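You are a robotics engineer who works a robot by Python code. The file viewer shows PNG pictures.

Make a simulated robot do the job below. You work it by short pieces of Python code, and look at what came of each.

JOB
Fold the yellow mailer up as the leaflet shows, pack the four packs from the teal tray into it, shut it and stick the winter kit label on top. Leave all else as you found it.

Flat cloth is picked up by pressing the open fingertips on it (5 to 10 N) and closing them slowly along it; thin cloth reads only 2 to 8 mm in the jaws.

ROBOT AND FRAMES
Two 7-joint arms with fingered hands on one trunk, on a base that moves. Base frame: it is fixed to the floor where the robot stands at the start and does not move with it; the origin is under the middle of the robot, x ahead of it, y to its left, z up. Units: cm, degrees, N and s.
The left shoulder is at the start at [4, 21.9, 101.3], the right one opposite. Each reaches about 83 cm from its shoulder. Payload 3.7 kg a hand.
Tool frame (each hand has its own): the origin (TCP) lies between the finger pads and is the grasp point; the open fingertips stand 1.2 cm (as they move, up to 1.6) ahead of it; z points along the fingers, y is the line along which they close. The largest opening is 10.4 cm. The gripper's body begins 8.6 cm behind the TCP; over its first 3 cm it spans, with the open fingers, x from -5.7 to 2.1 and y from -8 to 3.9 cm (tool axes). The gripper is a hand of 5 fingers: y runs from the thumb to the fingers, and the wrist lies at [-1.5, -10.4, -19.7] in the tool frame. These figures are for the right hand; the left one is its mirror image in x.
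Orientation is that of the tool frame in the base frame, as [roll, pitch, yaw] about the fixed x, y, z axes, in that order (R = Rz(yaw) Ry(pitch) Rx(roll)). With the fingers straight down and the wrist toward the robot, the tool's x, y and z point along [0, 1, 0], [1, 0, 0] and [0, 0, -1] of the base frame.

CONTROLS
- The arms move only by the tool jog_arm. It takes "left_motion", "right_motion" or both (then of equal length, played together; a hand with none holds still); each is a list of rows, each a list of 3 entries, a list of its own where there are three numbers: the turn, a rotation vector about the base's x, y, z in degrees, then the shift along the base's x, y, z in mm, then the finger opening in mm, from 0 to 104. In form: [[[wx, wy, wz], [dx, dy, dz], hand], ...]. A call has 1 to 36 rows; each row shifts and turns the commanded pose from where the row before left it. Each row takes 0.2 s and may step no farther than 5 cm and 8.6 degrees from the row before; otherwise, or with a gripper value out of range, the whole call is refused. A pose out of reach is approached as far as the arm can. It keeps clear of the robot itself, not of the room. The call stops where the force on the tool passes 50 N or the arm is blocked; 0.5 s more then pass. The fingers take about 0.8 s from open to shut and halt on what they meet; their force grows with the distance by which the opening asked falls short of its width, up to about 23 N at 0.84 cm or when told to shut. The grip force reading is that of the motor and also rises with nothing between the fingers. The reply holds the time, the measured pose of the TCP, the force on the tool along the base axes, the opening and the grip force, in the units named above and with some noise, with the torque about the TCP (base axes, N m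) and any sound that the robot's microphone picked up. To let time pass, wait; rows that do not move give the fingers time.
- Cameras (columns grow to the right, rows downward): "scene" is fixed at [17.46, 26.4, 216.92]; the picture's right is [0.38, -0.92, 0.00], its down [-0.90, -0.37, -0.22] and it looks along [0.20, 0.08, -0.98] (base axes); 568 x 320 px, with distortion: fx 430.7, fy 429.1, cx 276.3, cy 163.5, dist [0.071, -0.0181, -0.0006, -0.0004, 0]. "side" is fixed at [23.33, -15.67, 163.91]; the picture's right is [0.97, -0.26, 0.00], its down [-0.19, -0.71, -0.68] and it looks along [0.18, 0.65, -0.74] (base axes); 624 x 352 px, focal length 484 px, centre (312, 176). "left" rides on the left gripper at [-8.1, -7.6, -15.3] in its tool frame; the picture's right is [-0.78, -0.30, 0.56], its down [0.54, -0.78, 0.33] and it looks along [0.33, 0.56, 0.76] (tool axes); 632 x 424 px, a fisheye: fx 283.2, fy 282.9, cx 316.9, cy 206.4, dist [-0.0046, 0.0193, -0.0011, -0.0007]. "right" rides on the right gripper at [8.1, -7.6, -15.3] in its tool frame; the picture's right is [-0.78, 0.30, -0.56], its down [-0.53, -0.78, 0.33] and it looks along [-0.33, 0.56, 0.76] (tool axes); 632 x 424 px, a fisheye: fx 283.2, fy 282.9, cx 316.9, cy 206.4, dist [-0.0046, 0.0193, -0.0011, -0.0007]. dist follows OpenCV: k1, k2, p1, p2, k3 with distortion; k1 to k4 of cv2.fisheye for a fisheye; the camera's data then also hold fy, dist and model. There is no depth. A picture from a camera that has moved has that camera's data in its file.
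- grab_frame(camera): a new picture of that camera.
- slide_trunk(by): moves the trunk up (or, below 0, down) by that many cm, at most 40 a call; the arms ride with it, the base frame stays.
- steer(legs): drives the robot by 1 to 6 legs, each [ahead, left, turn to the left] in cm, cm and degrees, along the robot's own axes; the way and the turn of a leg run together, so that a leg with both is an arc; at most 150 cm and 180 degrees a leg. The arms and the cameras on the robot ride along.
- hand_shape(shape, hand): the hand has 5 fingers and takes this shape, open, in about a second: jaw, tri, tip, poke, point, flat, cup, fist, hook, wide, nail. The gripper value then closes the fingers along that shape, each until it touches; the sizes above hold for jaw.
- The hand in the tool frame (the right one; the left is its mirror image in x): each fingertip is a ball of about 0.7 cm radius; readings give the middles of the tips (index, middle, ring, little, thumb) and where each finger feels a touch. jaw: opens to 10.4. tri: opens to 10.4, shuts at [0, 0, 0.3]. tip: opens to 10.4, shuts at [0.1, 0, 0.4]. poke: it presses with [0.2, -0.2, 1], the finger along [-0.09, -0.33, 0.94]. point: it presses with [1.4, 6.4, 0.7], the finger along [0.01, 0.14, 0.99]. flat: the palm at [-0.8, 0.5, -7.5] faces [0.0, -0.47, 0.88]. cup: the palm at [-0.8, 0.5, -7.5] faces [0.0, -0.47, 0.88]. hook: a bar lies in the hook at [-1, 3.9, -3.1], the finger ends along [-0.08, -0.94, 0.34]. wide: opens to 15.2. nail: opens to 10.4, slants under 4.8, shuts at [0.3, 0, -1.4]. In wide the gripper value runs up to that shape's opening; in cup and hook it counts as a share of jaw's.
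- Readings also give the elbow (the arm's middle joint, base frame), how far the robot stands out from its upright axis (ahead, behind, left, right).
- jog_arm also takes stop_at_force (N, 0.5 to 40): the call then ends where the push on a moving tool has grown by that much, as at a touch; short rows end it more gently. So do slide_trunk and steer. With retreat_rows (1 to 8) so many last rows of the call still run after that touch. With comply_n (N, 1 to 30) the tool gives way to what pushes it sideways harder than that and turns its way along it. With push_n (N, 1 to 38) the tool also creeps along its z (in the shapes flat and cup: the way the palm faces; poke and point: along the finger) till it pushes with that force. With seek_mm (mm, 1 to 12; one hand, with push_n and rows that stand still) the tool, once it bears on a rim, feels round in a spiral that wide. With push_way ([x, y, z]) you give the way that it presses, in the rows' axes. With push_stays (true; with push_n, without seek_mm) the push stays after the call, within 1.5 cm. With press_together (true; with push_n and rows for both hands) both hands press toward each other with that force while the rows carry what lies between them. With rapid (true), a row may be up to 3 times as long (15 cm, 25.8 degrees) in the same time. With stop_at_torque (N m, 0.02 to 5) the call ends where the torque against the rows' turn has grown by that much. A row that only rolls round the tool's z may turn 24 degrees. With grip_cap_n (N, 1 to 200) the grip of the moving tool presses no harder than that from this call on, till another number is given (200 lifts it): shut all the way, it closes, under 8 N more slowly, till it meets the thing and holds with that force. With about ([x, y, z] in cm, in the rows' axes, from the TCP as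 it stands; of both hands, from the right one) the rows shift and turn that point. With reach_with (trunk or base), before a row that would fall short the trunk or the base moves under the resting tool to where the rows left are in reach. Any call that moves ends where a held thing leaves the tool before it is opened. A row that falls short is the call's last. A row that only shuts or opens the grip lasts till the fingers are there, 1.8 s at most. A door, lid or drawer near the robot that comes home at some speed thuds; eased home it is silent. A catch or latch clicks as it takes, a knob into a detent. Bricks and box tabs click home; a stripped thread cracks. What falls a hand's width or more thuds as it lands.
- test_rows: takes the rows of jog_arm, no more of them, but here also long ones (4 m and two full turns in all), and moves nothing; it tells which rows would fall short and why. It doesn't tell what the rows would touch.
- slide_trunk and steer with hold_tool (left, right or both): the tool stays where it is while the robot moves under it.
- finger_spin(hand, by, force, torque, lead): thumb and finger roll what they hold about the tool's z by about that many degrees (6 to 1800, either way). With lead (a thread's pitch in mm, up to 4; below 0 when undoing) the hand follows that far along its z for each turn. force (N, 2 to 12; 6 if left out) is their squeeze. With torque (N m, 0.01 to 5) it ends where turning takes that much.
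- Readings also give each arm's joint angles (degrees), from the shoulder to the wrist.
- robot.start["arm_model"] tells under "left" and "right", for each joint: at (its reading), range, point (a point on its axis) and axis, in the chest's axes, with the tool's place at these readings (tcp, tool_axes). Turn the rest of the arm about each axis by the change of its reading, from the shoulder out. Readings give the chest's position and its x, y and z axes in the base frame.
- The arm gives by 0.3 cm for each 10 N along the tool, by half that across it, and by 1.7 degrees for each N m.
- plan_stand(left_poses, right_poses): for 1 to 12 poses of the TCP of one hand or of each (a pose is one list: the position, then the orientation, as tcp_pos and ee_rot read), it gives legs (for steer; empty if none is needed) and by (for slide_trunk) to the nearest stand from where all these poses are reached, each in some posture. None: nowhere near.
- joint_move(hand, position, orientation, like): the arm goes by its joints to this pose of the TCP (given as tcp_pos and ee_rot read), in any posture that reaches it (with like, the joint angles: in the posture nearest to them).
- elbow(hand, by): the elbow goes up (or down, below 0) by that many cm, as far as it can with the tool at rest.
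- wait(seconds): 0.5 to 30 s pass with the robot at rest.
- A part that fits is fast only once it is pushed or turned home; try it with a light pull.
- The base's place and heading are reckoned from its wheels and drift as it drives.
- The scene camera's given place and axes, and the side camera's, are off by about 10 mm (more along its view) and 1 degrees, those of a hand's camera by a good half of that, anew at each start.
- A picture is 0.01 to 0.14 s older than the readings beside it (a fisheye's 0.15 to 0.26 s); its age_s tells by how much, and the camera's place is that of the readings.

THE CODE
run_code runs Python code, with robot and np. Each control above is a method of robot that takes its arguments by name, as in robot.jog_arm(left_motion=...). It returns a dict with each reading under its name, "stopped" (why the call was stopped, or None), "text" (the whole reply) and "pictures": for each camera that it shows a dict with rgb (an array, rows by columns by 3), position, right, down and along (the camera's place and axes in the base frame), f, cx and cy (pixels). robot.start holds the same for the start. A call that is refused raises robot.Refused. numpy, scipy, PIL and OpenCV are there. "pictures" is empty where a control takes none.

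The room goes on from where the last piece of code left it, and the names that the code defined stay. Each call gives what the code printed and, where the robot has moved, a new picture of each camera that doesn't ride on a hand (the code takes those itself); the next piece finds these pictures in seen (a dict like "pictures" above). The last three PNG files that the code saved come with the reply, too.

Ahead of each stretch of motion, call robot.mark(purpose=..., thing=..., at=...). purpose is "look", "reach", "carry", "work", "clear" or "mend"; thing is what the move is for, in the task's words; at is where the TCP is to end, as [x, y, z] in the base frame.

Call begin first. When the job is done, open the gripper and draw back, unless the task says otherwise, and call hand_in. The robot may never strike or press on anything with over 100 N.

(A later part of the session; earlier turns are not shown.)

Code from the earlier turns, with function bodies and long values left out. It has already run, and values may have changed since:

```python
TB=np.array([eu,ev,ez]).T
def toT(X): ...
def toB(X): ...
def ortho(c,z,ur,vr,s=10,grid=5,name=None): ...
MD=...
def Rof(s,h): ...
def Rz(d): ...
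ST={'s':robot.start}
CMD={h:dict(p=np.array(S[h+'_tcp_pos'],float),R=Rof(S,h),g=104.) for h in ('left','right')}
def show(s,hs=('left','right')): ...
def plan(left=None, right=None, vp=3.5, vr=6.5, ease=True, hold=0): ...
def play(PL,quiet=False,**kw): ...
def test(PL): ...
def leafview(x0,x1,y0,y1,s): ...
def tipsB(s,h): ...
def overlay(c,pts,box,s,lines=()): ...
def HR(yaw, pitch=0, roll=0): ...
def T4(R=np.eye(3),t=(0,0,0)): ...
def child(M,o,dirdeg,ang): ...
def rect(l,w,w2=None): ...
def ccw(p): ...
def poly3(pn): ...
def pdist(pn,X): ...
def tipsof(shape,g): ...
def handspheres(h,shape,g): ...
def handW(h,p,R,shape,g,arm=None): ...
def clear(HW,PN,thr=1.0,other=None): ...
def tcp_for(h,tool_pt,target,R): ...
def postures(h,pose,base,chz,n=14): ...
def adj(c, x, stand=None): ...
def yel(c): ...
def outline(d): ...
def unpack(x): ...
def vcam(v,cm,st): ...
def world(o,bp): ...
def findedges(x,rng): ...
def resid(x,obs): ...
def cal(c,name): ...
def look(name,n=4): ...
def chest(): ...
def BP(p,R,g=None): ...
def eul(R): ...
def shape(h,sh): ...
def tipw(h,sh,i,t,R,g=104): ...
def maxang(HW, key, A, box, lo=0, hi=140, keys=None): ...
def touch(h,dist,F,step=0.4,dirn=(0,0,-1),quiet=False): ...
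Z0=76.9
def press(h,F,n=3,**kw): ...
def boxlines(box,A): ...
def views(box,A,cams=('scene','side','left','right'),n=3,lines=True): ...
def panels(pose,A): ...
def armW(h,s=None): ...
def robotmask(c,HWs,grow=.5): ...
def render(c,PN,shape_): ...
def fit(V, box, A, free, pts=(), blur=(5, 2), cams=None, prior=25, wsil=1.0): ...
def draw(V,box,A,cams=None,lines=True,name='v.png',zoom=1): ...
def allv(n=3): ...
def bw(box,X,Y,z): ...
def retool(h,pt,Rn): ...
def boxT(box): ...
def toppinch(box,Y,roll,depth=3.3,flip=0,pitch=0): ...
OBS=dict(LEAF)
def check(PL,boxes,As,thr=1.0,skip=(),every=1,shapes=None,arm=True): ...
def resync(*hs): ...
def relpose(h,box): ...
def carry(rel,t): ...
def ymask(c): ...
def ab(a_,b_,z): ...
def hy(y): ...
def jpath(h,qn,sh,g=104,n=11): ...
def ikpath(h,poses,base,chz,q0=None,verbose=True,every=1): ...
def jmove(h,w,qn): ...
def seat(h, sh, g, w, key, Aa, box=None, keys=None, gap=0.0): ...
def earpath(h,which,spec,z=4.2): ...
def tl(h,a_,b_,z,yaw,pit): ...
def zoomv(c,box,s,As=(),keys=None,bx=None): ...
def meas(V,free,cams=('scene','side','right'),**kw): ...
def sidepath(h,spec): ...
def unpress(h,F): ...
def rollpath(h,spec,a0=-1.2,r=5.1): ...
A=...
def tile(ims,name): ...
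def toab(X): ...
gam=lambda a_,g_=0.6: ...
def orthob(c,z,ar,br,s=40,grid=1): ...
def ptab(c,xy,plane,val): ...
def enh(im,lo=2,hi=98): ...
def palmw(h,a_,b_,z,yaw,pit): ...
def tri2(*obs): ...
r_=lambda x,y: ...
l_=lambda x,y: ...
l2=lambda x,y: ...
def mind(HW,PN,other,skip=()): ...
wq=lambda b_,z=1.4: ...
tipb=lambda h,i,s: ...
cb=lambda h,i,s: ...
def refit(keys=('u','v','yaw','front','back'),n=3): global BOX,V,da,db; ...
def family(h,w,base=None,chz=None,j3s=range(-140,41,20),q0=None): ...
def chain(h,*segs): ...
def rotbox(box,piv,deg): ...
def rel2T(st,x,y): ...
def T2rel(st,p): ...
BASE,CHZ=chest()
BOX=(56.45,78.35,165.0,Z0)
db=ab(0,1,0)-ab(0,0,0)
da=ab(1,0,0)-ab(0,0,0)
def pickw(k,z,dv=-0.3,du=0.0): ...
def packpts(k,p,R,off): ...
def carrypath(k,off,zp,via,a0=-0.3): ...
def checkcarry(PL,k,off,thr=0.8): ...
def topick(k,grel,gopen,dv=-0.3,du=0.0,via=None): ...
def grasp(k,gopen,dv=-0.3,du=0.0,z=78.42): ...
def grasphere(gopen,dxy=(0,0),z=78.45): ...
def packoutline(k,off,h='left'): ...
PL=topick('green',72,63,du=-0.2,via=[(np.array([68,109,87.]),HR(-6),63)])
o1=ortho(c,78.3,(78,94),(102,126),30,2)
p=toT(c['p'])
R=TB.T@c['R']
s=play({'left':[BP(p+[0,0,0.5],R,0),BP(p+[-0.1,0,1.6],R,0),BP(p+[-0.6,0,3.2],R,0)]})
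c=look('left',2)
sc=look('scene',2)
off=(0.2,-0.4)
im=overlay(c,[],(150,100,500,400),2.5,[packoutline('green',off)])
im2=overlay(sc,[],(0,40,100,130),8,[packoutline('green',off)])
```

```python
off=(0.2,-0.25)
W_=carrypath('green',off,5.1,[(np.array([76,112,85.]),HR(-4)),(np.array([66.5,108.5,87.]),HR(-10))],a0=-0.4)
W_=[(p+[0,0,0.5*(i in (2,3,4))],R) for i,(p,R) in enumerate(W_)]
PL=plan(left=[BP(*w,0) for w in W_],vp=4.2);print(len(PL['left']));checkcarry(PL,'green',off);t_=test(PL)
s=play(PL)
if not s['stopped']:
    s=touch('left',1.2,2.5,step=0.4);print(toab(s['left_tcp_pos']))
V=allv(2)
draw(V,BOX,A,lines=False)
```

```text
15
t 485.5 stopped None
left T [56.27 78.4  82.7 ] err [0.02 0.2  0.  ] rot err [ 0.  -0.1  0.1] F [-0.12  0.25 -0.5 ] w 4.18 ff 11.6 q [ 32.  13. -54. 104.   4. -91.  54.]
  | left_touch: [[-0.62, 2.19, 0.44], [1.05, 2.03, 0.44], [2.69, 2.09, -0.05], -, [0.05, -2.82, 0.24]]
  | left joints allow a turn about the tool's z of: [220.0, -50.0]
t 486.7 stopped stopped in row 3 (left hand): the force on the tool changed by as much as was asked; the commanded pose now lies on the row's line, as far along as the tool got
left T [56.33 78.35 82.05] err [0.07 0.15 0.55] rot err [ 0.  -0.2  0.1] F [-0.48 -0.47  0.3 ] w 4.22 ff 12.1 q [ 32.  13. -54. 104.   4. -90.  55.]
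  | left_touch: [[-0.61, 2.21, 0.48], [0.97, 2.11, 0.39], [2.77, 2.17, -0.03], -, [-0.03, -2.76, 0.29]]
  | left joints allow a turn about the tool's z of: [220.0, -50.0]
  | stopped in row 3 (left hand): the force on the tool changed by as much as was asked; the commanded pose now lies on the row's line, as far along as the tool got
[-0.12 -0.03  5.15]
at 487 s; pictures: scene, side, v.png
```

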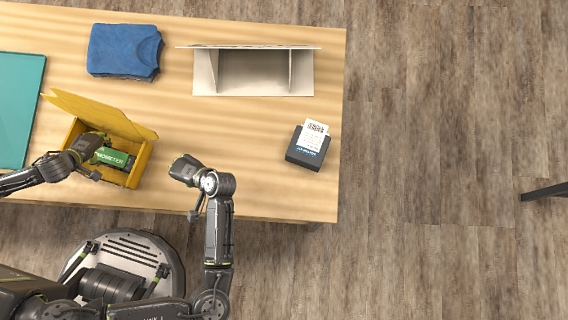

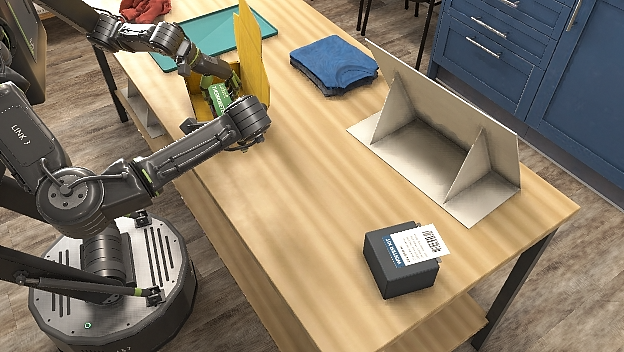

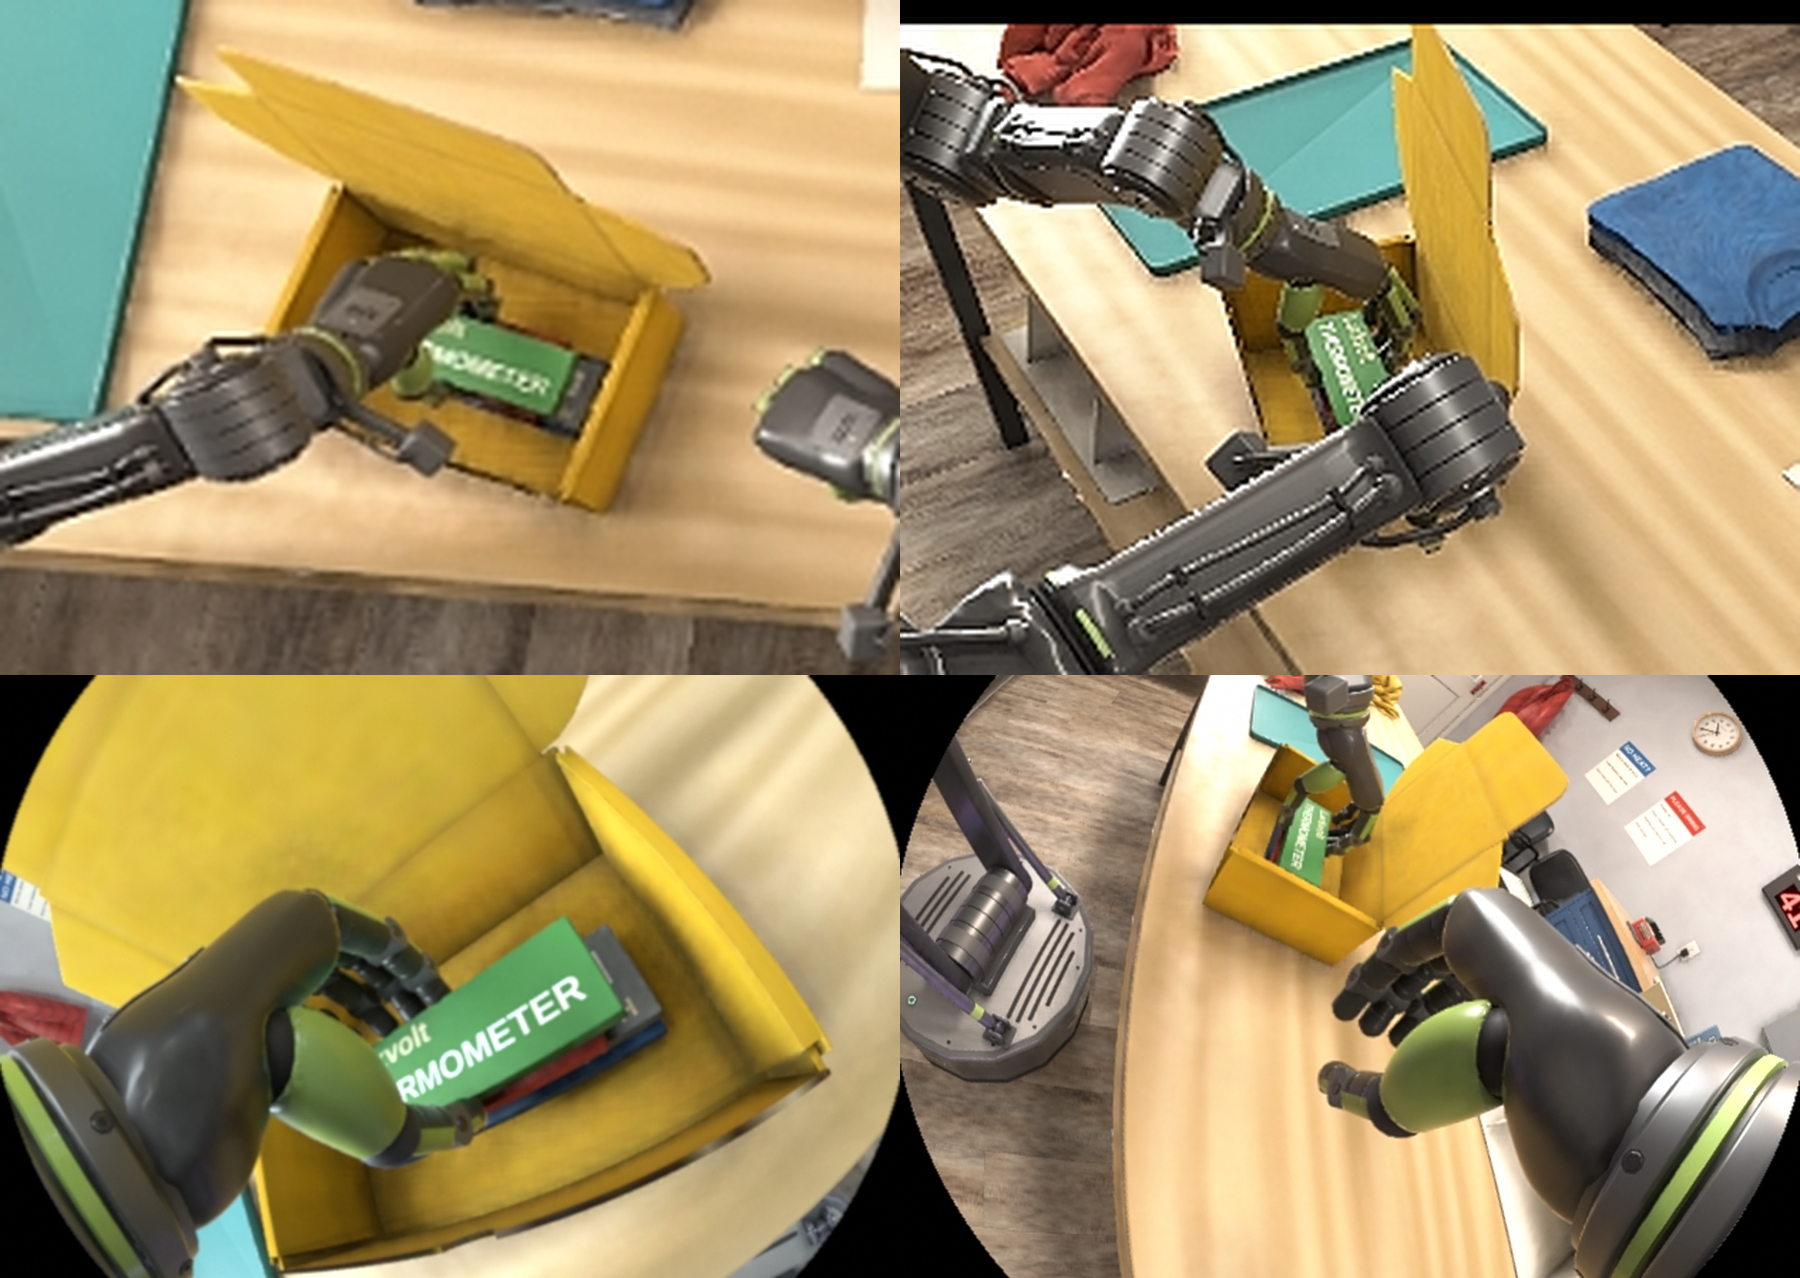

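```python
refit(('u','v','yaw','front','back','lid'));print(BOX,{k:round(float(A[k]),1) for k in('front','back','lid')})
print(ST['s']['right_joint angles'],ST['s']['left_joint angles'],BASE,CHZ)
draw(V,BOX,A)
```

```text
u=56.3(0.1) v=78.2(0.0) yaw=165.3(0.1) front=85.1(0.6) back=83.8(0.7) lid=2.6(0.9) cost 2097
(np.float64(56.34171412071879), np.float64(78.18783648539797), np.float64(165.3080387599499), 76.9) {'front': 85.1, 'back': 83.8, 'lid': 2.6}
[46.5, 62.4, -43.7, 89.6, 113.1, -73.8, -65.6] [32.0, 13.0, -53.7, 103.9, 3.5, -90.1, 54.6] (np.float64(10.542801789469241), np.float64(88.36940777456847), np.float64(-14.748253894294281)) 118.9
at 487 s; pictures: v.png
```

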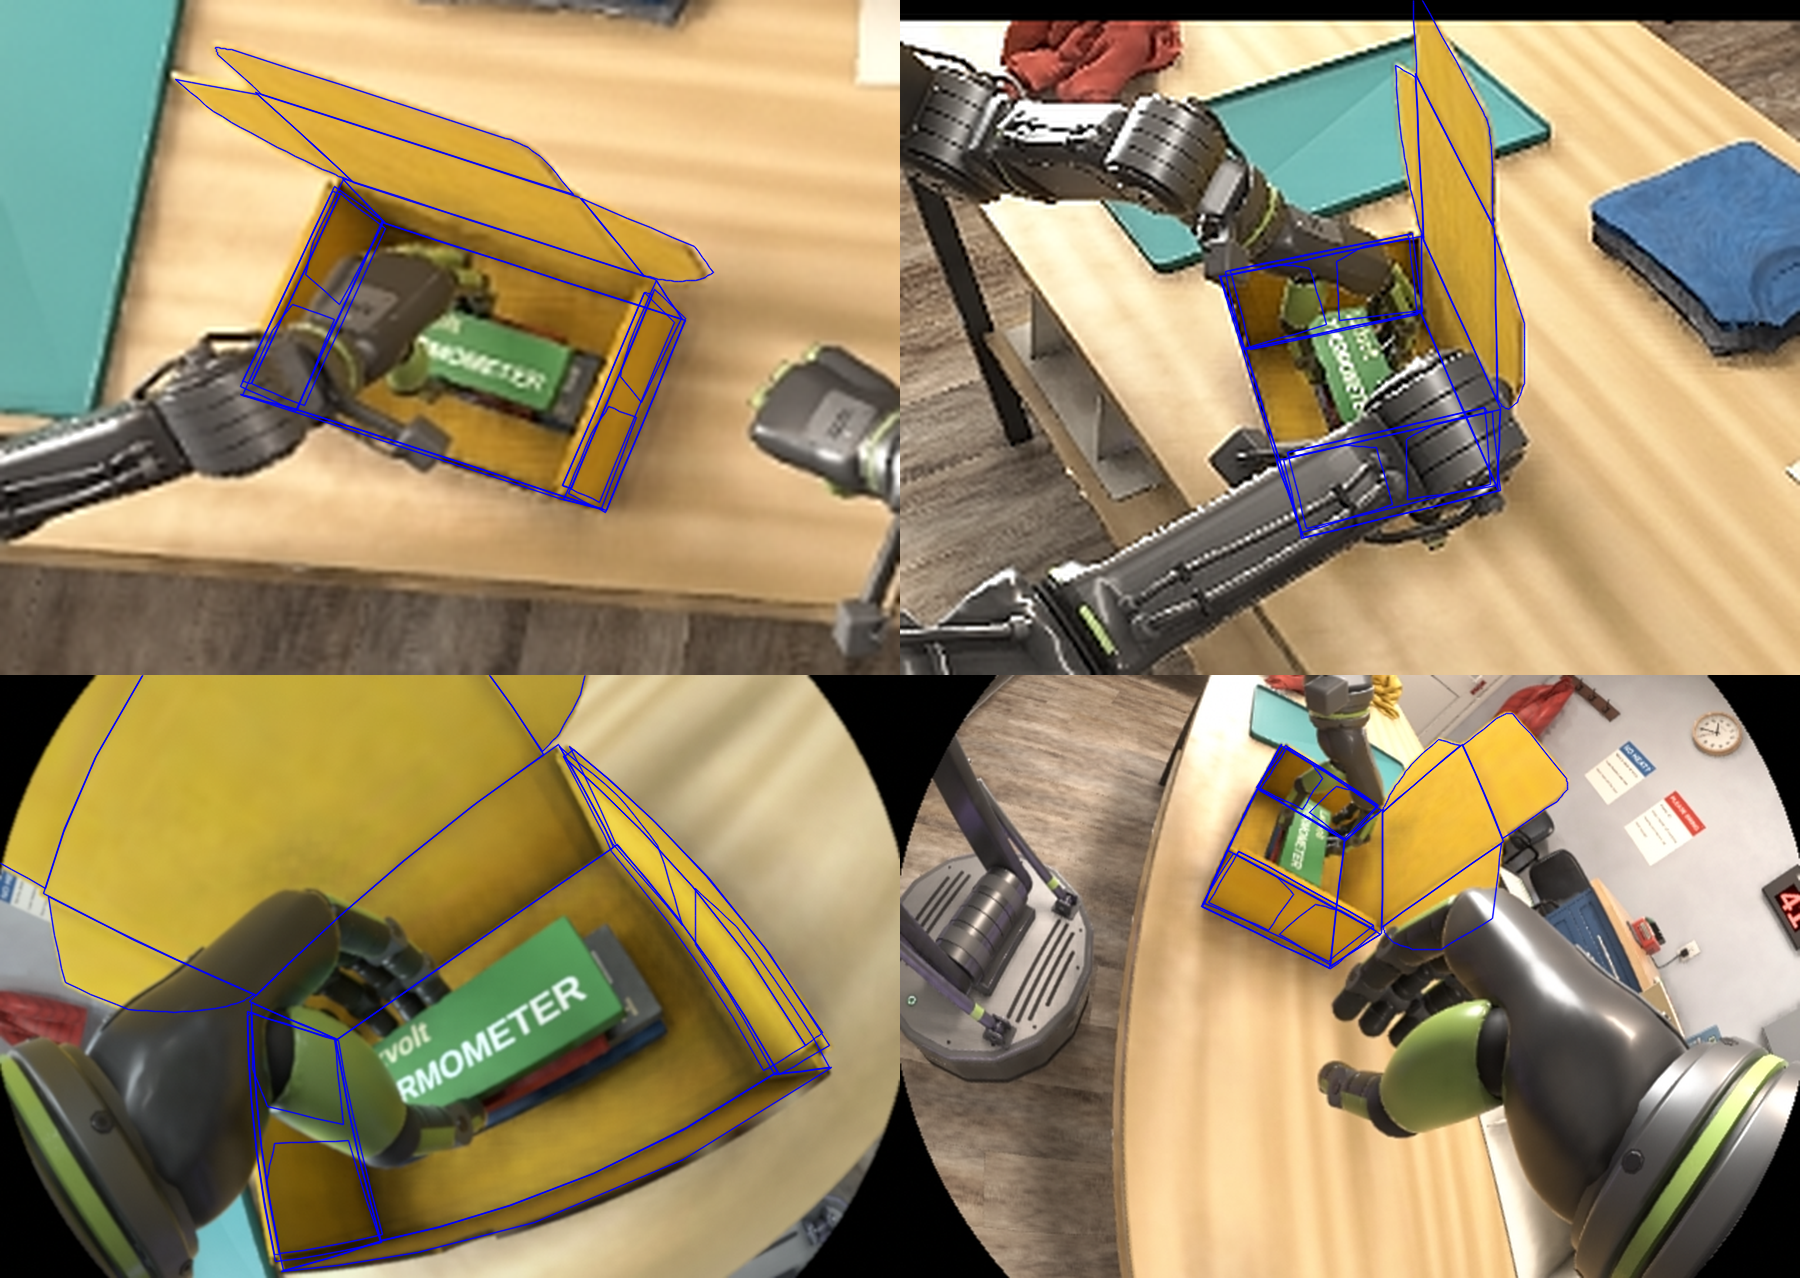

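```python
def toabT(X): return Rz(-BOX[2]+180)@(np.array(X)-[BOX[0],BOX[1],Z0])
def ppt(key,l,A_=None,bx=None):
    M=panels(bx or BOX,A_ or A)[key][0];return M[:3,:3]@np.array(l,float)+M[:3,3]
def wingpt(h,th,r,s_,offn=0.8,A_=None):
    k,sg=('wingP',1) if h=='right' else ('wingM',-1)
    return ppt(k,[r,sg*s_,-offn],{**(A_ or A),k:th})
print(toabT(wingpt('right',0,6,7.5)),toabT(wingpt('right',90,6,7.5)),toabT(wingpt('left',0,6,7.5)),toabT(wingpt('left',90,6,7.5)))
def wingw(h,th,r,s_,yaw,pit,offn=0.8,sh='jaw',g=0,i=0):
    sg=1 if h=='right' else -1
    return tipw(h,sh,i,wingpt(h,th,r,s_,offn),HR(hy(sg*yaw),pit),g)
def contactang(h,w,key,A_,sh='jaw',g=0,rng=np.arange(140,-30,-1.)):
    X,r,N=handW(h,w[0],w[1],sh,g)
    for th in rng:
        pn=panels(BOX,{**A_,key:th})[key];d=pdist(pn,X)-r
        if d.min()<0:
            i=d.argmin();M=pn[0];return th,N[i],((X[i]-M[:3,3])@M[:3,:3]).round(1)
for yaw,pit in((80,35),(70,35),(60,35),(80,20),(70,50)):
    print(yaw,pit)
    ws=[wingw('right',th,5.9,8.0,yaw,pit) for th in(-10,20,50,80,100,115)]
    ik=ikpath('right',ws,BASE,CHZ,ST['s']['right_joint angles'],False)
    for w,k in zip(ws,ik): print('  ',toabT(w[0]).round(1),contactang('right',w,'wingP',A),k[0].round(),np.round(k[1],1))
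```

```text
[  9.73 -17.    15.36] [  2.95 -11.8   15.79] [ 9.73 17.   15.36] [ 2.95 11.8  15.79]
80 35
   [ 11.2 -17.6  15.7] (np.float64(-3.0), np.str_('index1'), array([ 6.2, 12.6, -0.9])) [ 53.  32. -41.  53. 120. -74. -83.] [0. 0.]
   [  8.2 -17.7  15.9] (np.float64(25.0), np.str_('index1'), array([ 6.1, 12.2, -0.9])) [ 47.  37. -39.  66. 121. -70. -79.] [0. 0.]
   [  5.4 -16.3  16.1] (np.float64(54.0), np.str_('index2'), array([ 5.8, 10. , -0.9])) [ 43.  41. -39.  76. 121. -65. -75.] [0. 0.]
   [  3.8 -13.7  16.2] (np.float64(84.0), np.str_('index2'), array([ 6. , 10. , -0.9])) [ 41.  41. -40.  83. 119. -61. -72.] [0. 0.]
   [  3.5 -11.7  16.2] (np.float64(109.0), np.str_('ring2'), array([ 2.6, 10.6, -0.9])) [ 41.  40. -42.  85. 117. -58. -69.] [0. 0.]
   [  3.7 -10.1  16.2] (np.float64(140.0), np.str_('little2'), array([ 1.1, 11.6, -0.6])) [ 42.  38. -43.  85. 116. -57. -68.] [0. 0.]
70 35
   [ 11.1 -17.6  15.7] (np.float64(-2.0), np.str_('index1'), array([ 6.2, 12.6, -0.9])) [ 46.  38. -39.  68. 118. -60. -74.] [0. 0.]
   [  8.  -17.8  15.9] (np.float64(26.0), np.str_('index1'), array([ 6.1, 12.2, -1. ])) [ 41.  42. -39.  78. 119. -56. -71.] [0. 0.]
   [  5.3 -16.4  16.1] (np.float64(54.0), np.str_('index1'), array([ 6.3, 12.2, -1. ])) [ 38.  46. -39.  87. 118. -52. -68.] [0. 0.]
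   [  3.6 -13.8  16.2] (np.float64(84.0), np.str_('index2'), array([ 5.9, 10. , -0.9])) [ 36.  46. -41.  93. 115. -47. -63.] [0. 0.]
   [  3.3 -11.7  16.2] (np.float64(104.0), np.str_('middle2'), array([ 4.2, 10.2, -0.9])) [ 37.  45. -43.  95. 112. -44. -60.] [0. 0.]
   [  3.6 -10.2  16.2] (np.float64(129.0), np.str_('ring2'), array([ 2.6, 10.6, -0.9])) [ 38.  43. -44.  94. 110. -43. -58.] [0. 0.]
60 35
   [ 10.9 -17.7  15.7] (np.float64(-1.0), np.str_('index1'), array([ 6.1, 12.6, -0.9])) [ 41.  42. -40.  80. 113. -45. -64.] [0. 0.]
   [  7.8 -17.8  15.9] (np.float64(26.0), np.str_('index1'), array([ 6. , 12.2, -1. ])) [ 37.  47. -39.  88. 113. -42. -61.] [0. 0.]
   [  5.1 -16.4  16.1] (np.float64(54.0), np.str_('index1'), array([ 6.3, 12.2, -0.9])) [ 34.  50. -40.  96. 111. -37. -56.] [0. 0.]
   [  3.4 -13.8  16.2] (np.float64(83.0), np.str_('index2'), array([ 5.9, 10. , -0.8])) [ 34.  51. -44. 102. 105. -33. -49.] [0. 0.]
   [  3.1 -11.8  16.2] (np.float64(103.0), np.str_('index2'), array([ 6. , 10. , -0.8])) [ 36.  49. -46. 103. 100. -30. -44.] [0. 0.]
   [  3.4 -10.2  16.2] (np.float64(120.0), np.str_('middle2'), array([ 4.2, 10.2, -0.8])) [ 37.  47. -48. 103.  96. -30. -40.] [0. 0.]
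80 20
   [ 11.2 -17.6  15.9] (np.float64(-5.0), np.str_('index1'), array([ 5.4, 13. , -0.8])) [ 59.  34. -49.  60. 109. -72. -71.] [0. 0.]
   [  8.2 -17.7  16.1] (np.float64(29.0), np.str_('index1'), array([ 5. , 12.1, -1. ])) [ 55.  39. -48.  71. 110. -70. -66.] [0. 0.]
   [  5.4 -16.3  16.3] (np.float64(62.0), np.str_('index1'), array([ 5.4, 12.1, -1. ])) [ 52.  42. -48.  81. 109. -66. -61.] [0. 0.]
   [  3.8 -13.7  16.4] (np.float64(94.0), np.str_('middle1'), array([ 4. , 12.5, -1. ])) [ 51.  42. -49.  87. 106. -62. -56.] [0. 0.]
   [  3.5 -11.7  16.4] (np.float64(133.0), np.str_('little1'), array([ 0.8, 13.6, -1. ])) [ 51.  41. -51.  89. 104. -60. -53.] [0. 0.]
   [  3.7 -10.1  16.4] (np.float64(140.0), np.str_('little1'), array([ 1.6, 13.6,  0.1])) [ 52.  39. -52.  88. 102. -60. -52.] [0. 0.]
70 50
   [ 11.1 -17.6  15.5] (np.float64(1.0), np.str_('index1'), array([ 7.2, 12.3, -0.8])) [ 40.  33. -30.  60. 129. -64. -89.] [0. 0.]
   [  8.  -17.7  15.7] (np.float64(25.0), np.str_('index1'), array([ 7.2, 12. , -1. ])) [ 33.  37. -28.  71. 130. -61. -87.] [0. 0.]
   [  5.3 -16.3  15.9] (np.float64(51.0), np.str_('index2'), array([ 6.2, 10. , -0.9])) [ 28.  39. -28.  80. 130. -56. -85.] [0. 0.]
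   [  3.6 -13.7  16. ] (np.float64(79.0), np.str_('index3'), array([ 5.9,  8. , -0.7])) [ 26.  39. -29.  87. 128. -51. -83.] [0. 0.]
   [  3.3 -11.7  16. ] (np.float64(100.0), np.str_('index3'), array([ 5.9,  8. , -0.8])) [ 26.  38. -30.  89. 126. -48. -81.] [0. 0.]
   [  3.6 -10.1  16. ] (np.float64(117.0), np.str_('middle2'), array([ 4.3, 10.3, -0.9])) [ 27.  37. -32.  89. 125. -46. -80.] [0. 0.]
at 487 s; pictures: none, as the robot has not moved
```

```python
for yaw,pit in((60,55),(70,62),(62,68),(75,72)):
    print(yaw,pit)
    ws=[wingw('right',th,5.9,7.6,yaw,pit) for th in(-10,20,50,80,100,115)]
    ik=ikpath('right',ws,BASE,CHZ,ST['s']['right_joint angles'],False)
    for w,k in zip(ws,ik):
        ca=contactang('right',w,'wingP',A)
        print('  ',toabT(w[0]).round(1),ca[0],ca[1],ca[2],k[0].round(),np.round(k[1],1),clear(handW('right',w[0],w[1],'jaw',0,k[2]),{k_:v for k_,v in {**panels(BOX,A),**OBS}.items() if k_!='wingP'},2,armW('left')))
print(MD['right']['rng'])
```

```text
60 55
   [ 10.9 -17.6  15. ] 5.0 index1 [ 7.3 11.7 -0.9] [ 29.  32. -23.  71. 130. -53. -91.] [0. 0.] []
   [  7.8 -17.7  15.2] 26.0 index1 [ 7.5 11.5 -0.9] [ 23.  35. -21.  79. 131. -50. -89.] [0. 0.] []
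   [  5.1 -16.3  15.4] 51.0 index2 [ 6.4  9.5 -0.9] [ 18.  37. -21.  88. 130. -45. -88.] [0. 0.] []
   [  3.4 -13.7  15.5] 79.0 index3 [ 5.9  7.6 -0.7] [ 15.  37. -22.  94. 128. -40. -86.] [0. 0.] []
   [  3.2 -11.7  15.5] 100.0 index3 [ 5.9  7.6 -0.8] [ 16.  36. -25.  95. 126. -37. -85.] [0. 0.] []
   [  3.4 -10.2  15.5] 115.0 index3 [ 5.9  7.6 -0.8] [ 17.  35. -26.  95. 124. -35. -84.] [0. 0.] ['little3~lid 1.9']
70 62
   [ 11.1 -17.5  15. ] 1.0 index1 [ 7.5 11.3 -0.8] [  38.   27.  -23.   50.  136.  -73. -101.] [0. 0.] []
   [  8.  -17.7  15.2] 23.0 index2 [ 7.3 10.4 -0.9] [ 30.  30. -21.  62. 138. -69. -98.] [0. 0.] []
   [  5.3 -16.3  15.3] 49.0 index3 [ 5.9  7.6 -0.7] [ 24.  32. -21.  72. 138. -64. -97.] [0. 0.] []
   [  3.6 -13.7  15.4] 79.0 index3 [ 5.9  7.6 -0.7] [ 21.  32. -21.  79. 136. -59. -96.] [0. 0.] []
   [  3.3 -11.6  15.5] 100.0 index3 [ 5.9  7.6 -0.8] [ 20.  30. -23.  81. 135. -56. -95.] [0. 0.] []
   [  3.6 -10.1  15.4] 117.0 middle3 [ 4.2  7.7 -0.8] [ 21.  29. -24.  81. 134. -54. -95.] [0. 0.] ['little3~lid 1.2']
62 68
   [ 11.  -17.5  14.9] 3.0 index1 [ 7.7 11.  -0.7] [  29.   25.  -16.   58.  139.  -66. -104.] [0. 0.] []
   [  7.9 -17.7  15.1] 24.0 index2 [ 7.1  9.8 -0.9] [  22.   27.  -15.   68.  139.  -62. -103.] [0. 0.] []
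   [  5.2 -16.2  15.3] 49.0 index3 [ 5.9  7.6 -0.7] [  16.   28.  -14.   77.  139.  -58. -102.] [0. 0.] []
   [  3.5 -13.7  15.4] 79.0 index3 [ 5.9  7.6 -0.7] [  13.   27.  -15.   83.  138.  -54. -101.] [0. 0.] []
   [  3.2 -11.6  15.4] 100.0 index3 [ 5.9  7.6 -0.8] [  13.   26.  -16.   85.  137.  -51. -101.] [0. 0.] []
   [  3.5 -10.1  15.4] 115.0 index3 [ 5.9  7.6 -0.8] [  14.   24.  -18.   85.  136.  -50. -101.] [0. 0.] ['little3~lid 1.9']
75 72
   [ 11.2 -17.4  14.9] -2.0 index2 [ 7.4 10.1 -0.8] [  48.   19.  -21.   23.  139.  -92. -111.] [0.  0.1] []
   [  8.1 -17.5  15. ] 21.0 index2 [ 6.9  9.3 -0.8] [  36.   23.  -19.   44.  141.  -85. -106.] [0. 0.] []
   [  5.4 -16.1  15.2] 49.0 index3 [ 5.9  7.6 -0.7] [  28.   25.  -18.   57.  142.  -79. -103.] [0. 0.] []
   [  3.7 -13.5  15.3] 79.0 index3 [ 5.9  7.6 -0.7] [  24.   25.  -18.   66.  141.  -73. -102.] [0. 0.] []
   [  3.4 -11.5  15.3] 100.0 index3 [ 5.9  7.6 -0.8] [  23.   23.  -19.   68.  140.  -71. -102.] [0. 0.] []
   [  3.7 -10.   15.3] 119.0 ring3 [ 2.6  8.  -0.8] [  24.   22.  -20.   68.  140.  -69. -103.] [0. 0.] ['little3~lid 0.9']
[[ -66.  170.]
 [ -23.  147.]
 [-147.  147.]
 [   2.  144.]
 [-164.  164.]
 [-115.  115.]
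 [-172.  172.]]
at 487 s; pictures: none, as the robot has not moved
```

```python
print(toab(CMD['right']['p']),toab(CMD['left']['p']))
Rb=HR(hy(0));q=toab(CMD['left']['p'])
Lp=[BP(toT(CMD['left']['p']),Rb,60),BP(toT(CMD['left']['p'])+[0,0,0.3],Rb,60),BP(ab(q[0],q[1],6.3),Rb,60),BP(ab(-0.3,-0.3,7.2),Rb,60)]
w0=wingw('right',-16,5.7,6.6,72,58)
Wr=[(w0[0]-5*db+0.3*da+[0,0,0.5],HR(hy(73),52),0),(*w0,0)]
PR=chain('right',(Wr,dict(vp=3.5,vr=7)))['right'];print(len(PR))
Lq=Lp+[BP(ab(-0.4,-0.5,7.2),Rb,20)]*2+[BP(ab(-0.4,-0.5,6.9),Rb,20),BP(ab(-0.4,-0.5,6.6),Rb,20)]
n=max(len(PR),len(Lq));pad=lambda L,n,front=False:(L+[L[-1]]*(n-len(L)))
PL={'left':pad(Lq,n),'right':pad(PR,n)};print(n,test(PL));_=check(PL,BOX,A,0.8)
```

```text
[ -1.06 -30.19  16.74] [-0.06  0.15  5.15]
9
9 every row is in reach
left fingertips at the last pose, as now bent (base frame): [[30.3, 91.2, 83.1], [30.1, 92.8, 83.1], [30.0, 94.6, 83.5], [29.6, 96.0, 84.7], [24.3, 91.3, 83.2]]
right fingertips at the last pose, as now bent (base frame): [[40.5, 77.2, 92.1], [42.2, 76.8, 92.1], [43.7, 76.1, 92.3], [44.9, 74.9, 93.2], [40.8, 75.2, 89.2]]
8 right ['index1~wingP 0.2']
at 487 s; pictures: scene, side
```

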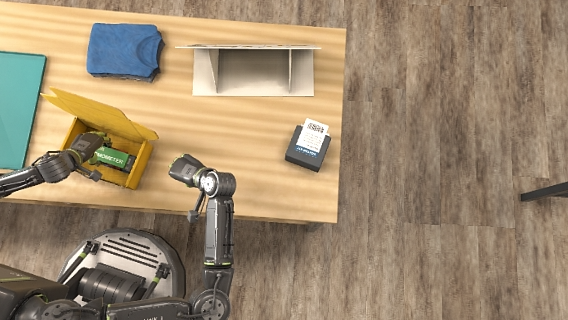

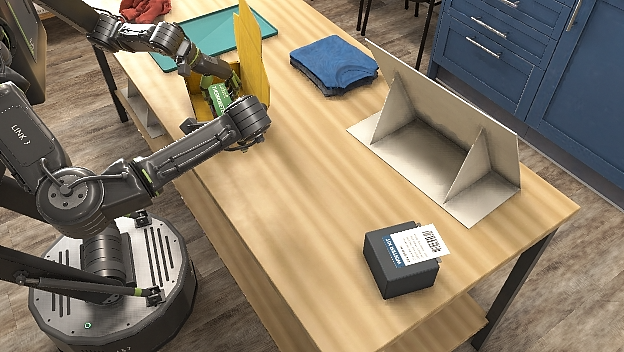

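```python
w0=wingw('right',-21,5.7,6.6,72,58)
Wr=[(w0[0]-5*db+0.3*da+[0,0,0.5],HR(hy(73),52),0),(*w0,0)]
PR=chain('right',(Wr,dict(vp=3.5,vr=7)))['right']
robot.mark(purpose='clear',thing='green pack',at=list(Lp[-1][0]))
s=play({'left':Lp[:2]},quiet=True);print(s['stopped'],s['left_gripper_width'])
Lq=Lp[2:]+[BP(ab(-0.4,-0.5,7.2),Rb,20)]*3+[BP(ab(-0.4,-0.5,7.0),Rb,20),BP(ab(-0.4,-0.5,6.7),Rb,20),BP(ab(-0.4,-0.5,6.5),Rb,20)]
n=max(len(PR),len(Lq));PL={'left':pad(Lq,n),'right':pad(PR,n)}
robot.mark(purpose='reach',thing="mailer lid's right wing",at=list(PR[-1][0]))
s=play(PL)
if not s['stopped']:
    s=press('left',14,n=5);print(toab(s['left_tcp_pos']))
V=allv(2);draw(V,BOX,A)
```

```text
None 6.09
t 489.9 stopped None
left T [55.98 77.75 83.32] err [ 0.15 -0.06 -0.08] rot err [-0.   0.   0.2] F [ 0.16  0.47 -0.2 ] w 1.87 ff 0.2 q [ 33.  12. -54. 105.   3. -93.  55.]
right T [64.06 58.79 90.94] err [ 0.38 -0.01  0.09] rot err [0.4 0.  0.2] F [ 1.46  0.56 -0.6 ] w 0.01 ff 23.0 q [  43.   26.  -30.   43.  137.  -74. -102.]
  | left joints allow a turn about the tool's z of: [220.0, -40.0]
  | right joints allow a turn about the tool's z of: [70.0, -20.0]
t 491.4 stopped None
left T [56.08 77.63 83.19] err [ 0.25 -0.18 -0.21] rot err [-0.4 -0.2  0.3] F [-2.26  2.04 15.1 ] w 1.99 ff 0.1 q [ 33.  11. -53. 104.   3. -92.  55.]
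  | left_mean force: [-1.44, 0.4, 12.4]
  | left_still pressing with: 14
  | left_touch: [[-1.03, 1.69, 1.18], -, -, -, [-0.24, -2.16, 1.15]]
  | right_mean force: [-0.19, -0.14, 0.36]
  | left joints allow a turn about the tool's z of: [220.0, -50.0]
[-0.11 -0.61  6.29]
at 491 s; pictures: scene, side, v.png
```

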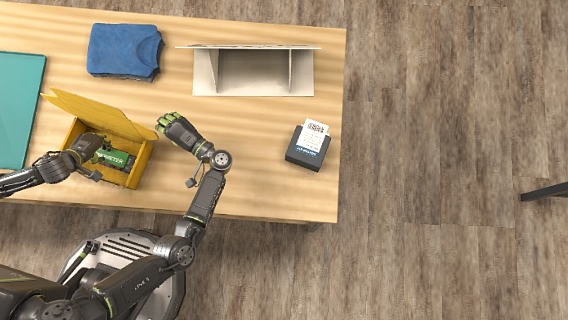

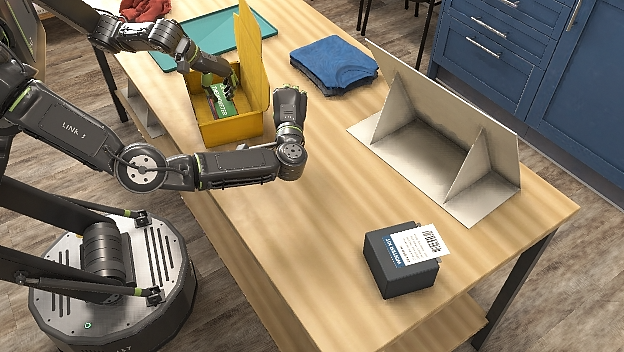

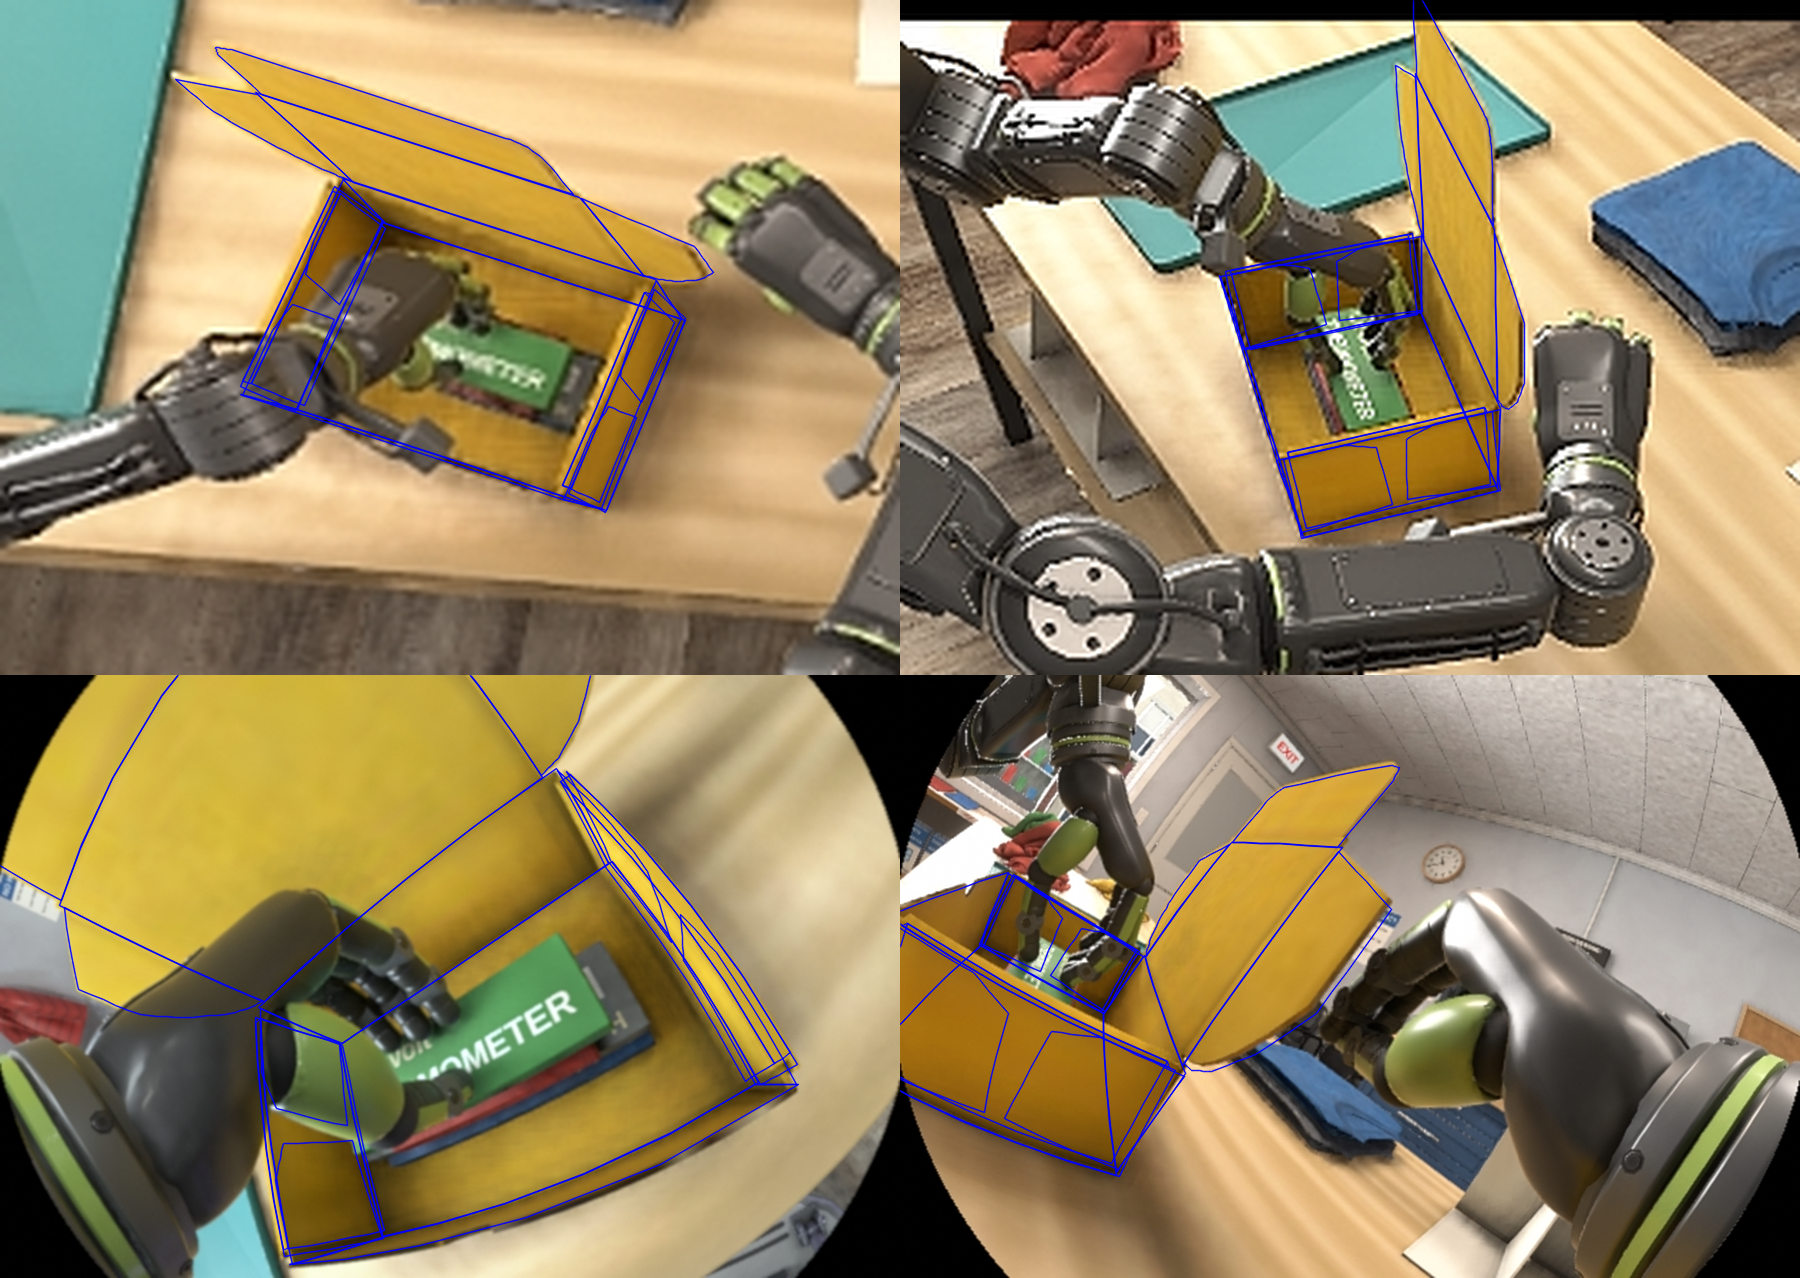

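```python
def wingpath(h,ths,r=5.6,s_=6.7):
    return [(*wingw(h,th,r,s_+0.8*np.clip(th,0,110)/110,np.interp(th,[0,115],[72,60]),58),0) for th in ths]
PL=chain('right',(wingpath('right',[-8,10,30,50,70,88]),dict(vp=1.3,vr=5)));print(len(PL['right']))
robot.mark(purpose='work',thing="mailer lid's right wing",at=list(wingpath('right',[115])[0][0]@TB.T))
s=play(PL);show(s,['left'])
A['wingP']=70;A['lid']=15
refit(('u','v','yaw','lid','wingP'),2);draw(V,BOX,A)
```

```text
10
t 493.8 stopped None
right T [56.59 64.59 92.14] err [ 0.06 -0.21  0.02] rot err [0.  0.1 0.1] F [-0.21 -2.15  0.8 ] w 0.01 ff 23.2 q [ 18.  36. -25.  89. 135. -44. -93.]
  | left_still pressing with: 14
  | left_touch: [[-1.01, 0.93, 0.99], [0.78, 1.01, 0.97], -, -, [-0.55, -1.04, 1.02]]
  | right joints allow a turn about the tool's z of: [70.0, -130.0]
t 493.8 stopped None
left T [56.08 77.48 83.02] err [ 0.   -0.15 -0.17] rot err [-0.3 -0.4  0.2] F [ 1.02  0.5  11.2 ] w 1.88 ff 0.0 q [ 32.  12. -54. 104.   3. -92.  55.]
  | left_still pressing with: 14
  | left_touch: [[-1.01, 0.93, 0.99], [0.78, 1.01, 0.97], -, -, [-0.55, -1.04, 1.02]]
  | right joints allow a turn about the tool's z of: [70.0, -130.0]
u=56.3(0.0) v=78.2(0.0) yaw=165.7(0.2) lid=17.8(0.2) wingP=82.9(0.6) cost 1964
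at 494 s; pictures: scene, side, v.png
```

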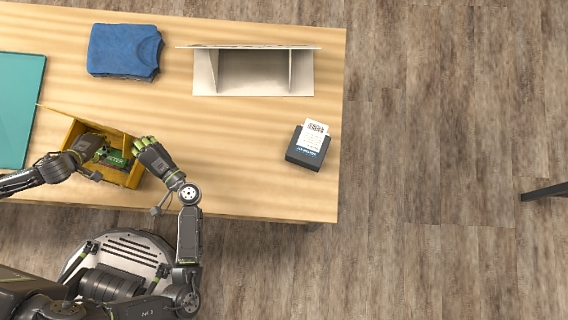

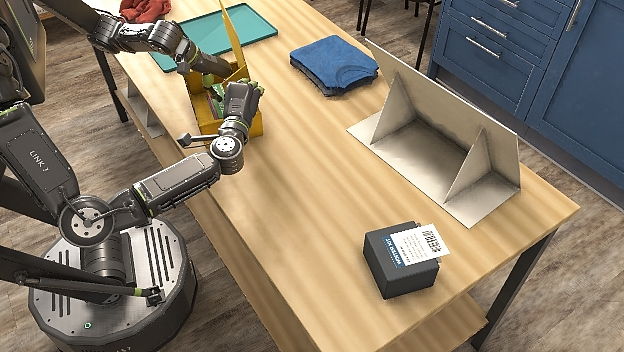

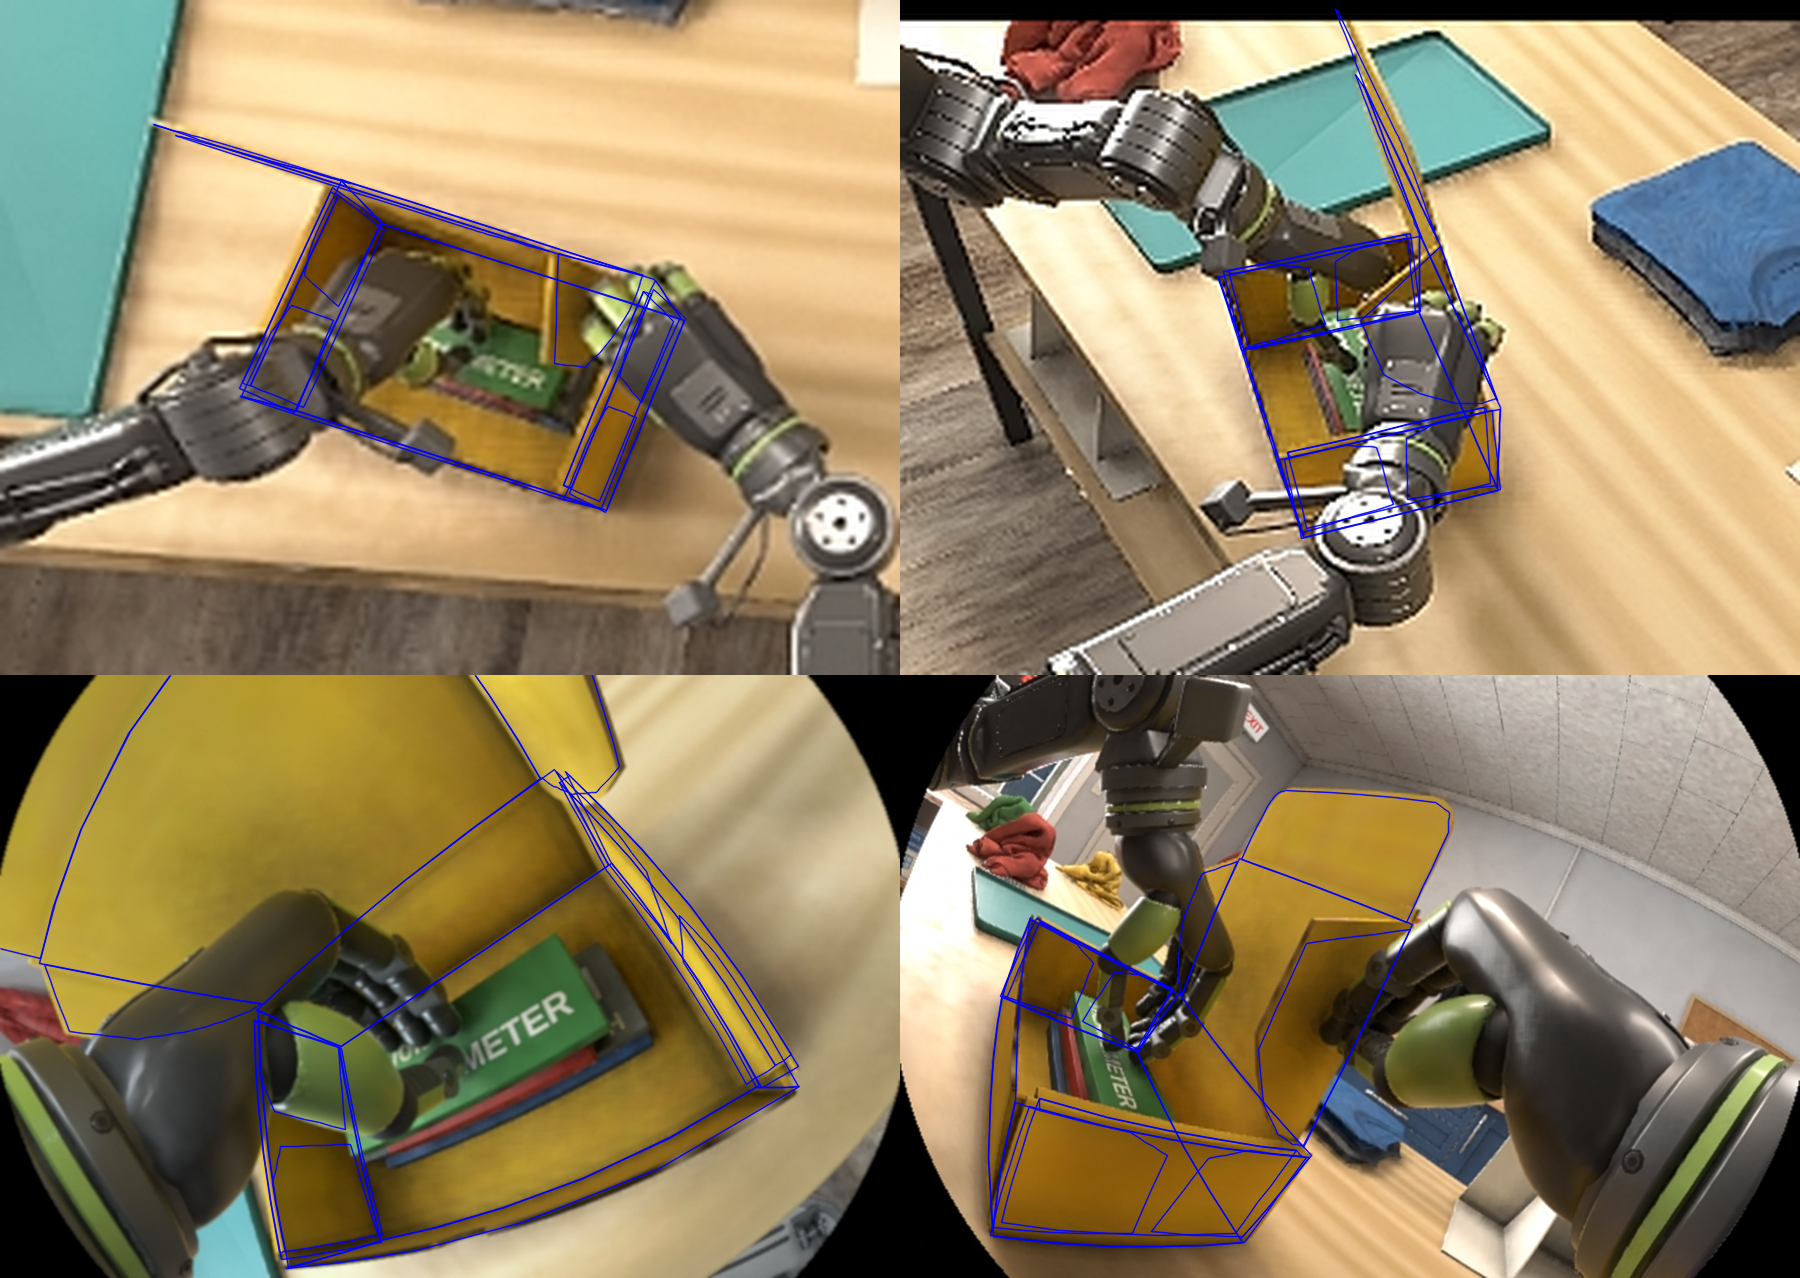

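```python
s=ST['s'];M=panels(BOX,A)['wingP'][0]
for i in range(4): print(((toT(np.array(s['right_tcp_pos'])+Rof(s,'right')@np.array(s['right_fingertips'][i]))-M[:3,3])@M[:3,:3]).round(2))
print(s['right_fingertips'],s['right_touch'] if 'right_touch' in s else None)
for th,lid,r in((100,16,4.3),(116,13,4.6),(116,10,4.9)):
    A2={**A,'lid':lid};w=tipw('right','jaw',0,wingpt('right',th,r,7.4,0.8,A2),HR(hy(57),58),0)
    print(th,lid,toabT(w[0]).round(2),[contactang('right',w,'wingP',{**A,'lid':l_})[:2] for l_ in(3,10,18)],clear(handW('right',w[0],w[1],'jaw',0),{k:v for k,v in panels(BOX,A2).items() if k!='wingP'},1.5,armW('left')))
```

```text
[ 3.91  8.23 -0.95]
[ 2.36  8.08 -1.87]
[ 1.    7.96 -3.13]
[ 0.22  8.57 -4.77]
[[0.81, 0.2, 0.33], [-0.98, 0.42, 0.34], [-2.81, 0.44, 0.01], [-4.26, 0.6, -1.24], [-0.06, 0.24, -0.04]] None
100 16 [  3.01 -11.96  14.09] [(np.float64(97.0), np.str_('index3')), (np.float64(98.0), np.str_('index3')), (np.float64(100.0), np.str_('index3'))] []
116 13 [  3.25 -10.62  14.36] [(np.float64(110.0), np.str_('index3')), (np.float64(114.0), np.str_('index3')), (np.float64(120.0), np.str_('index3'))] ['ring2~lid 1.1']
116 10 [  3.34 -10.49  14.61] [(np.float64(112.0), np.str_('index3')), (np.float64(116.0), np.str_('index3')), (np.float64(122.0), np.str_('index3'))] ['ring3~lid 1.4']
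at 494 s; pictures: none, as the robot has not moved
```

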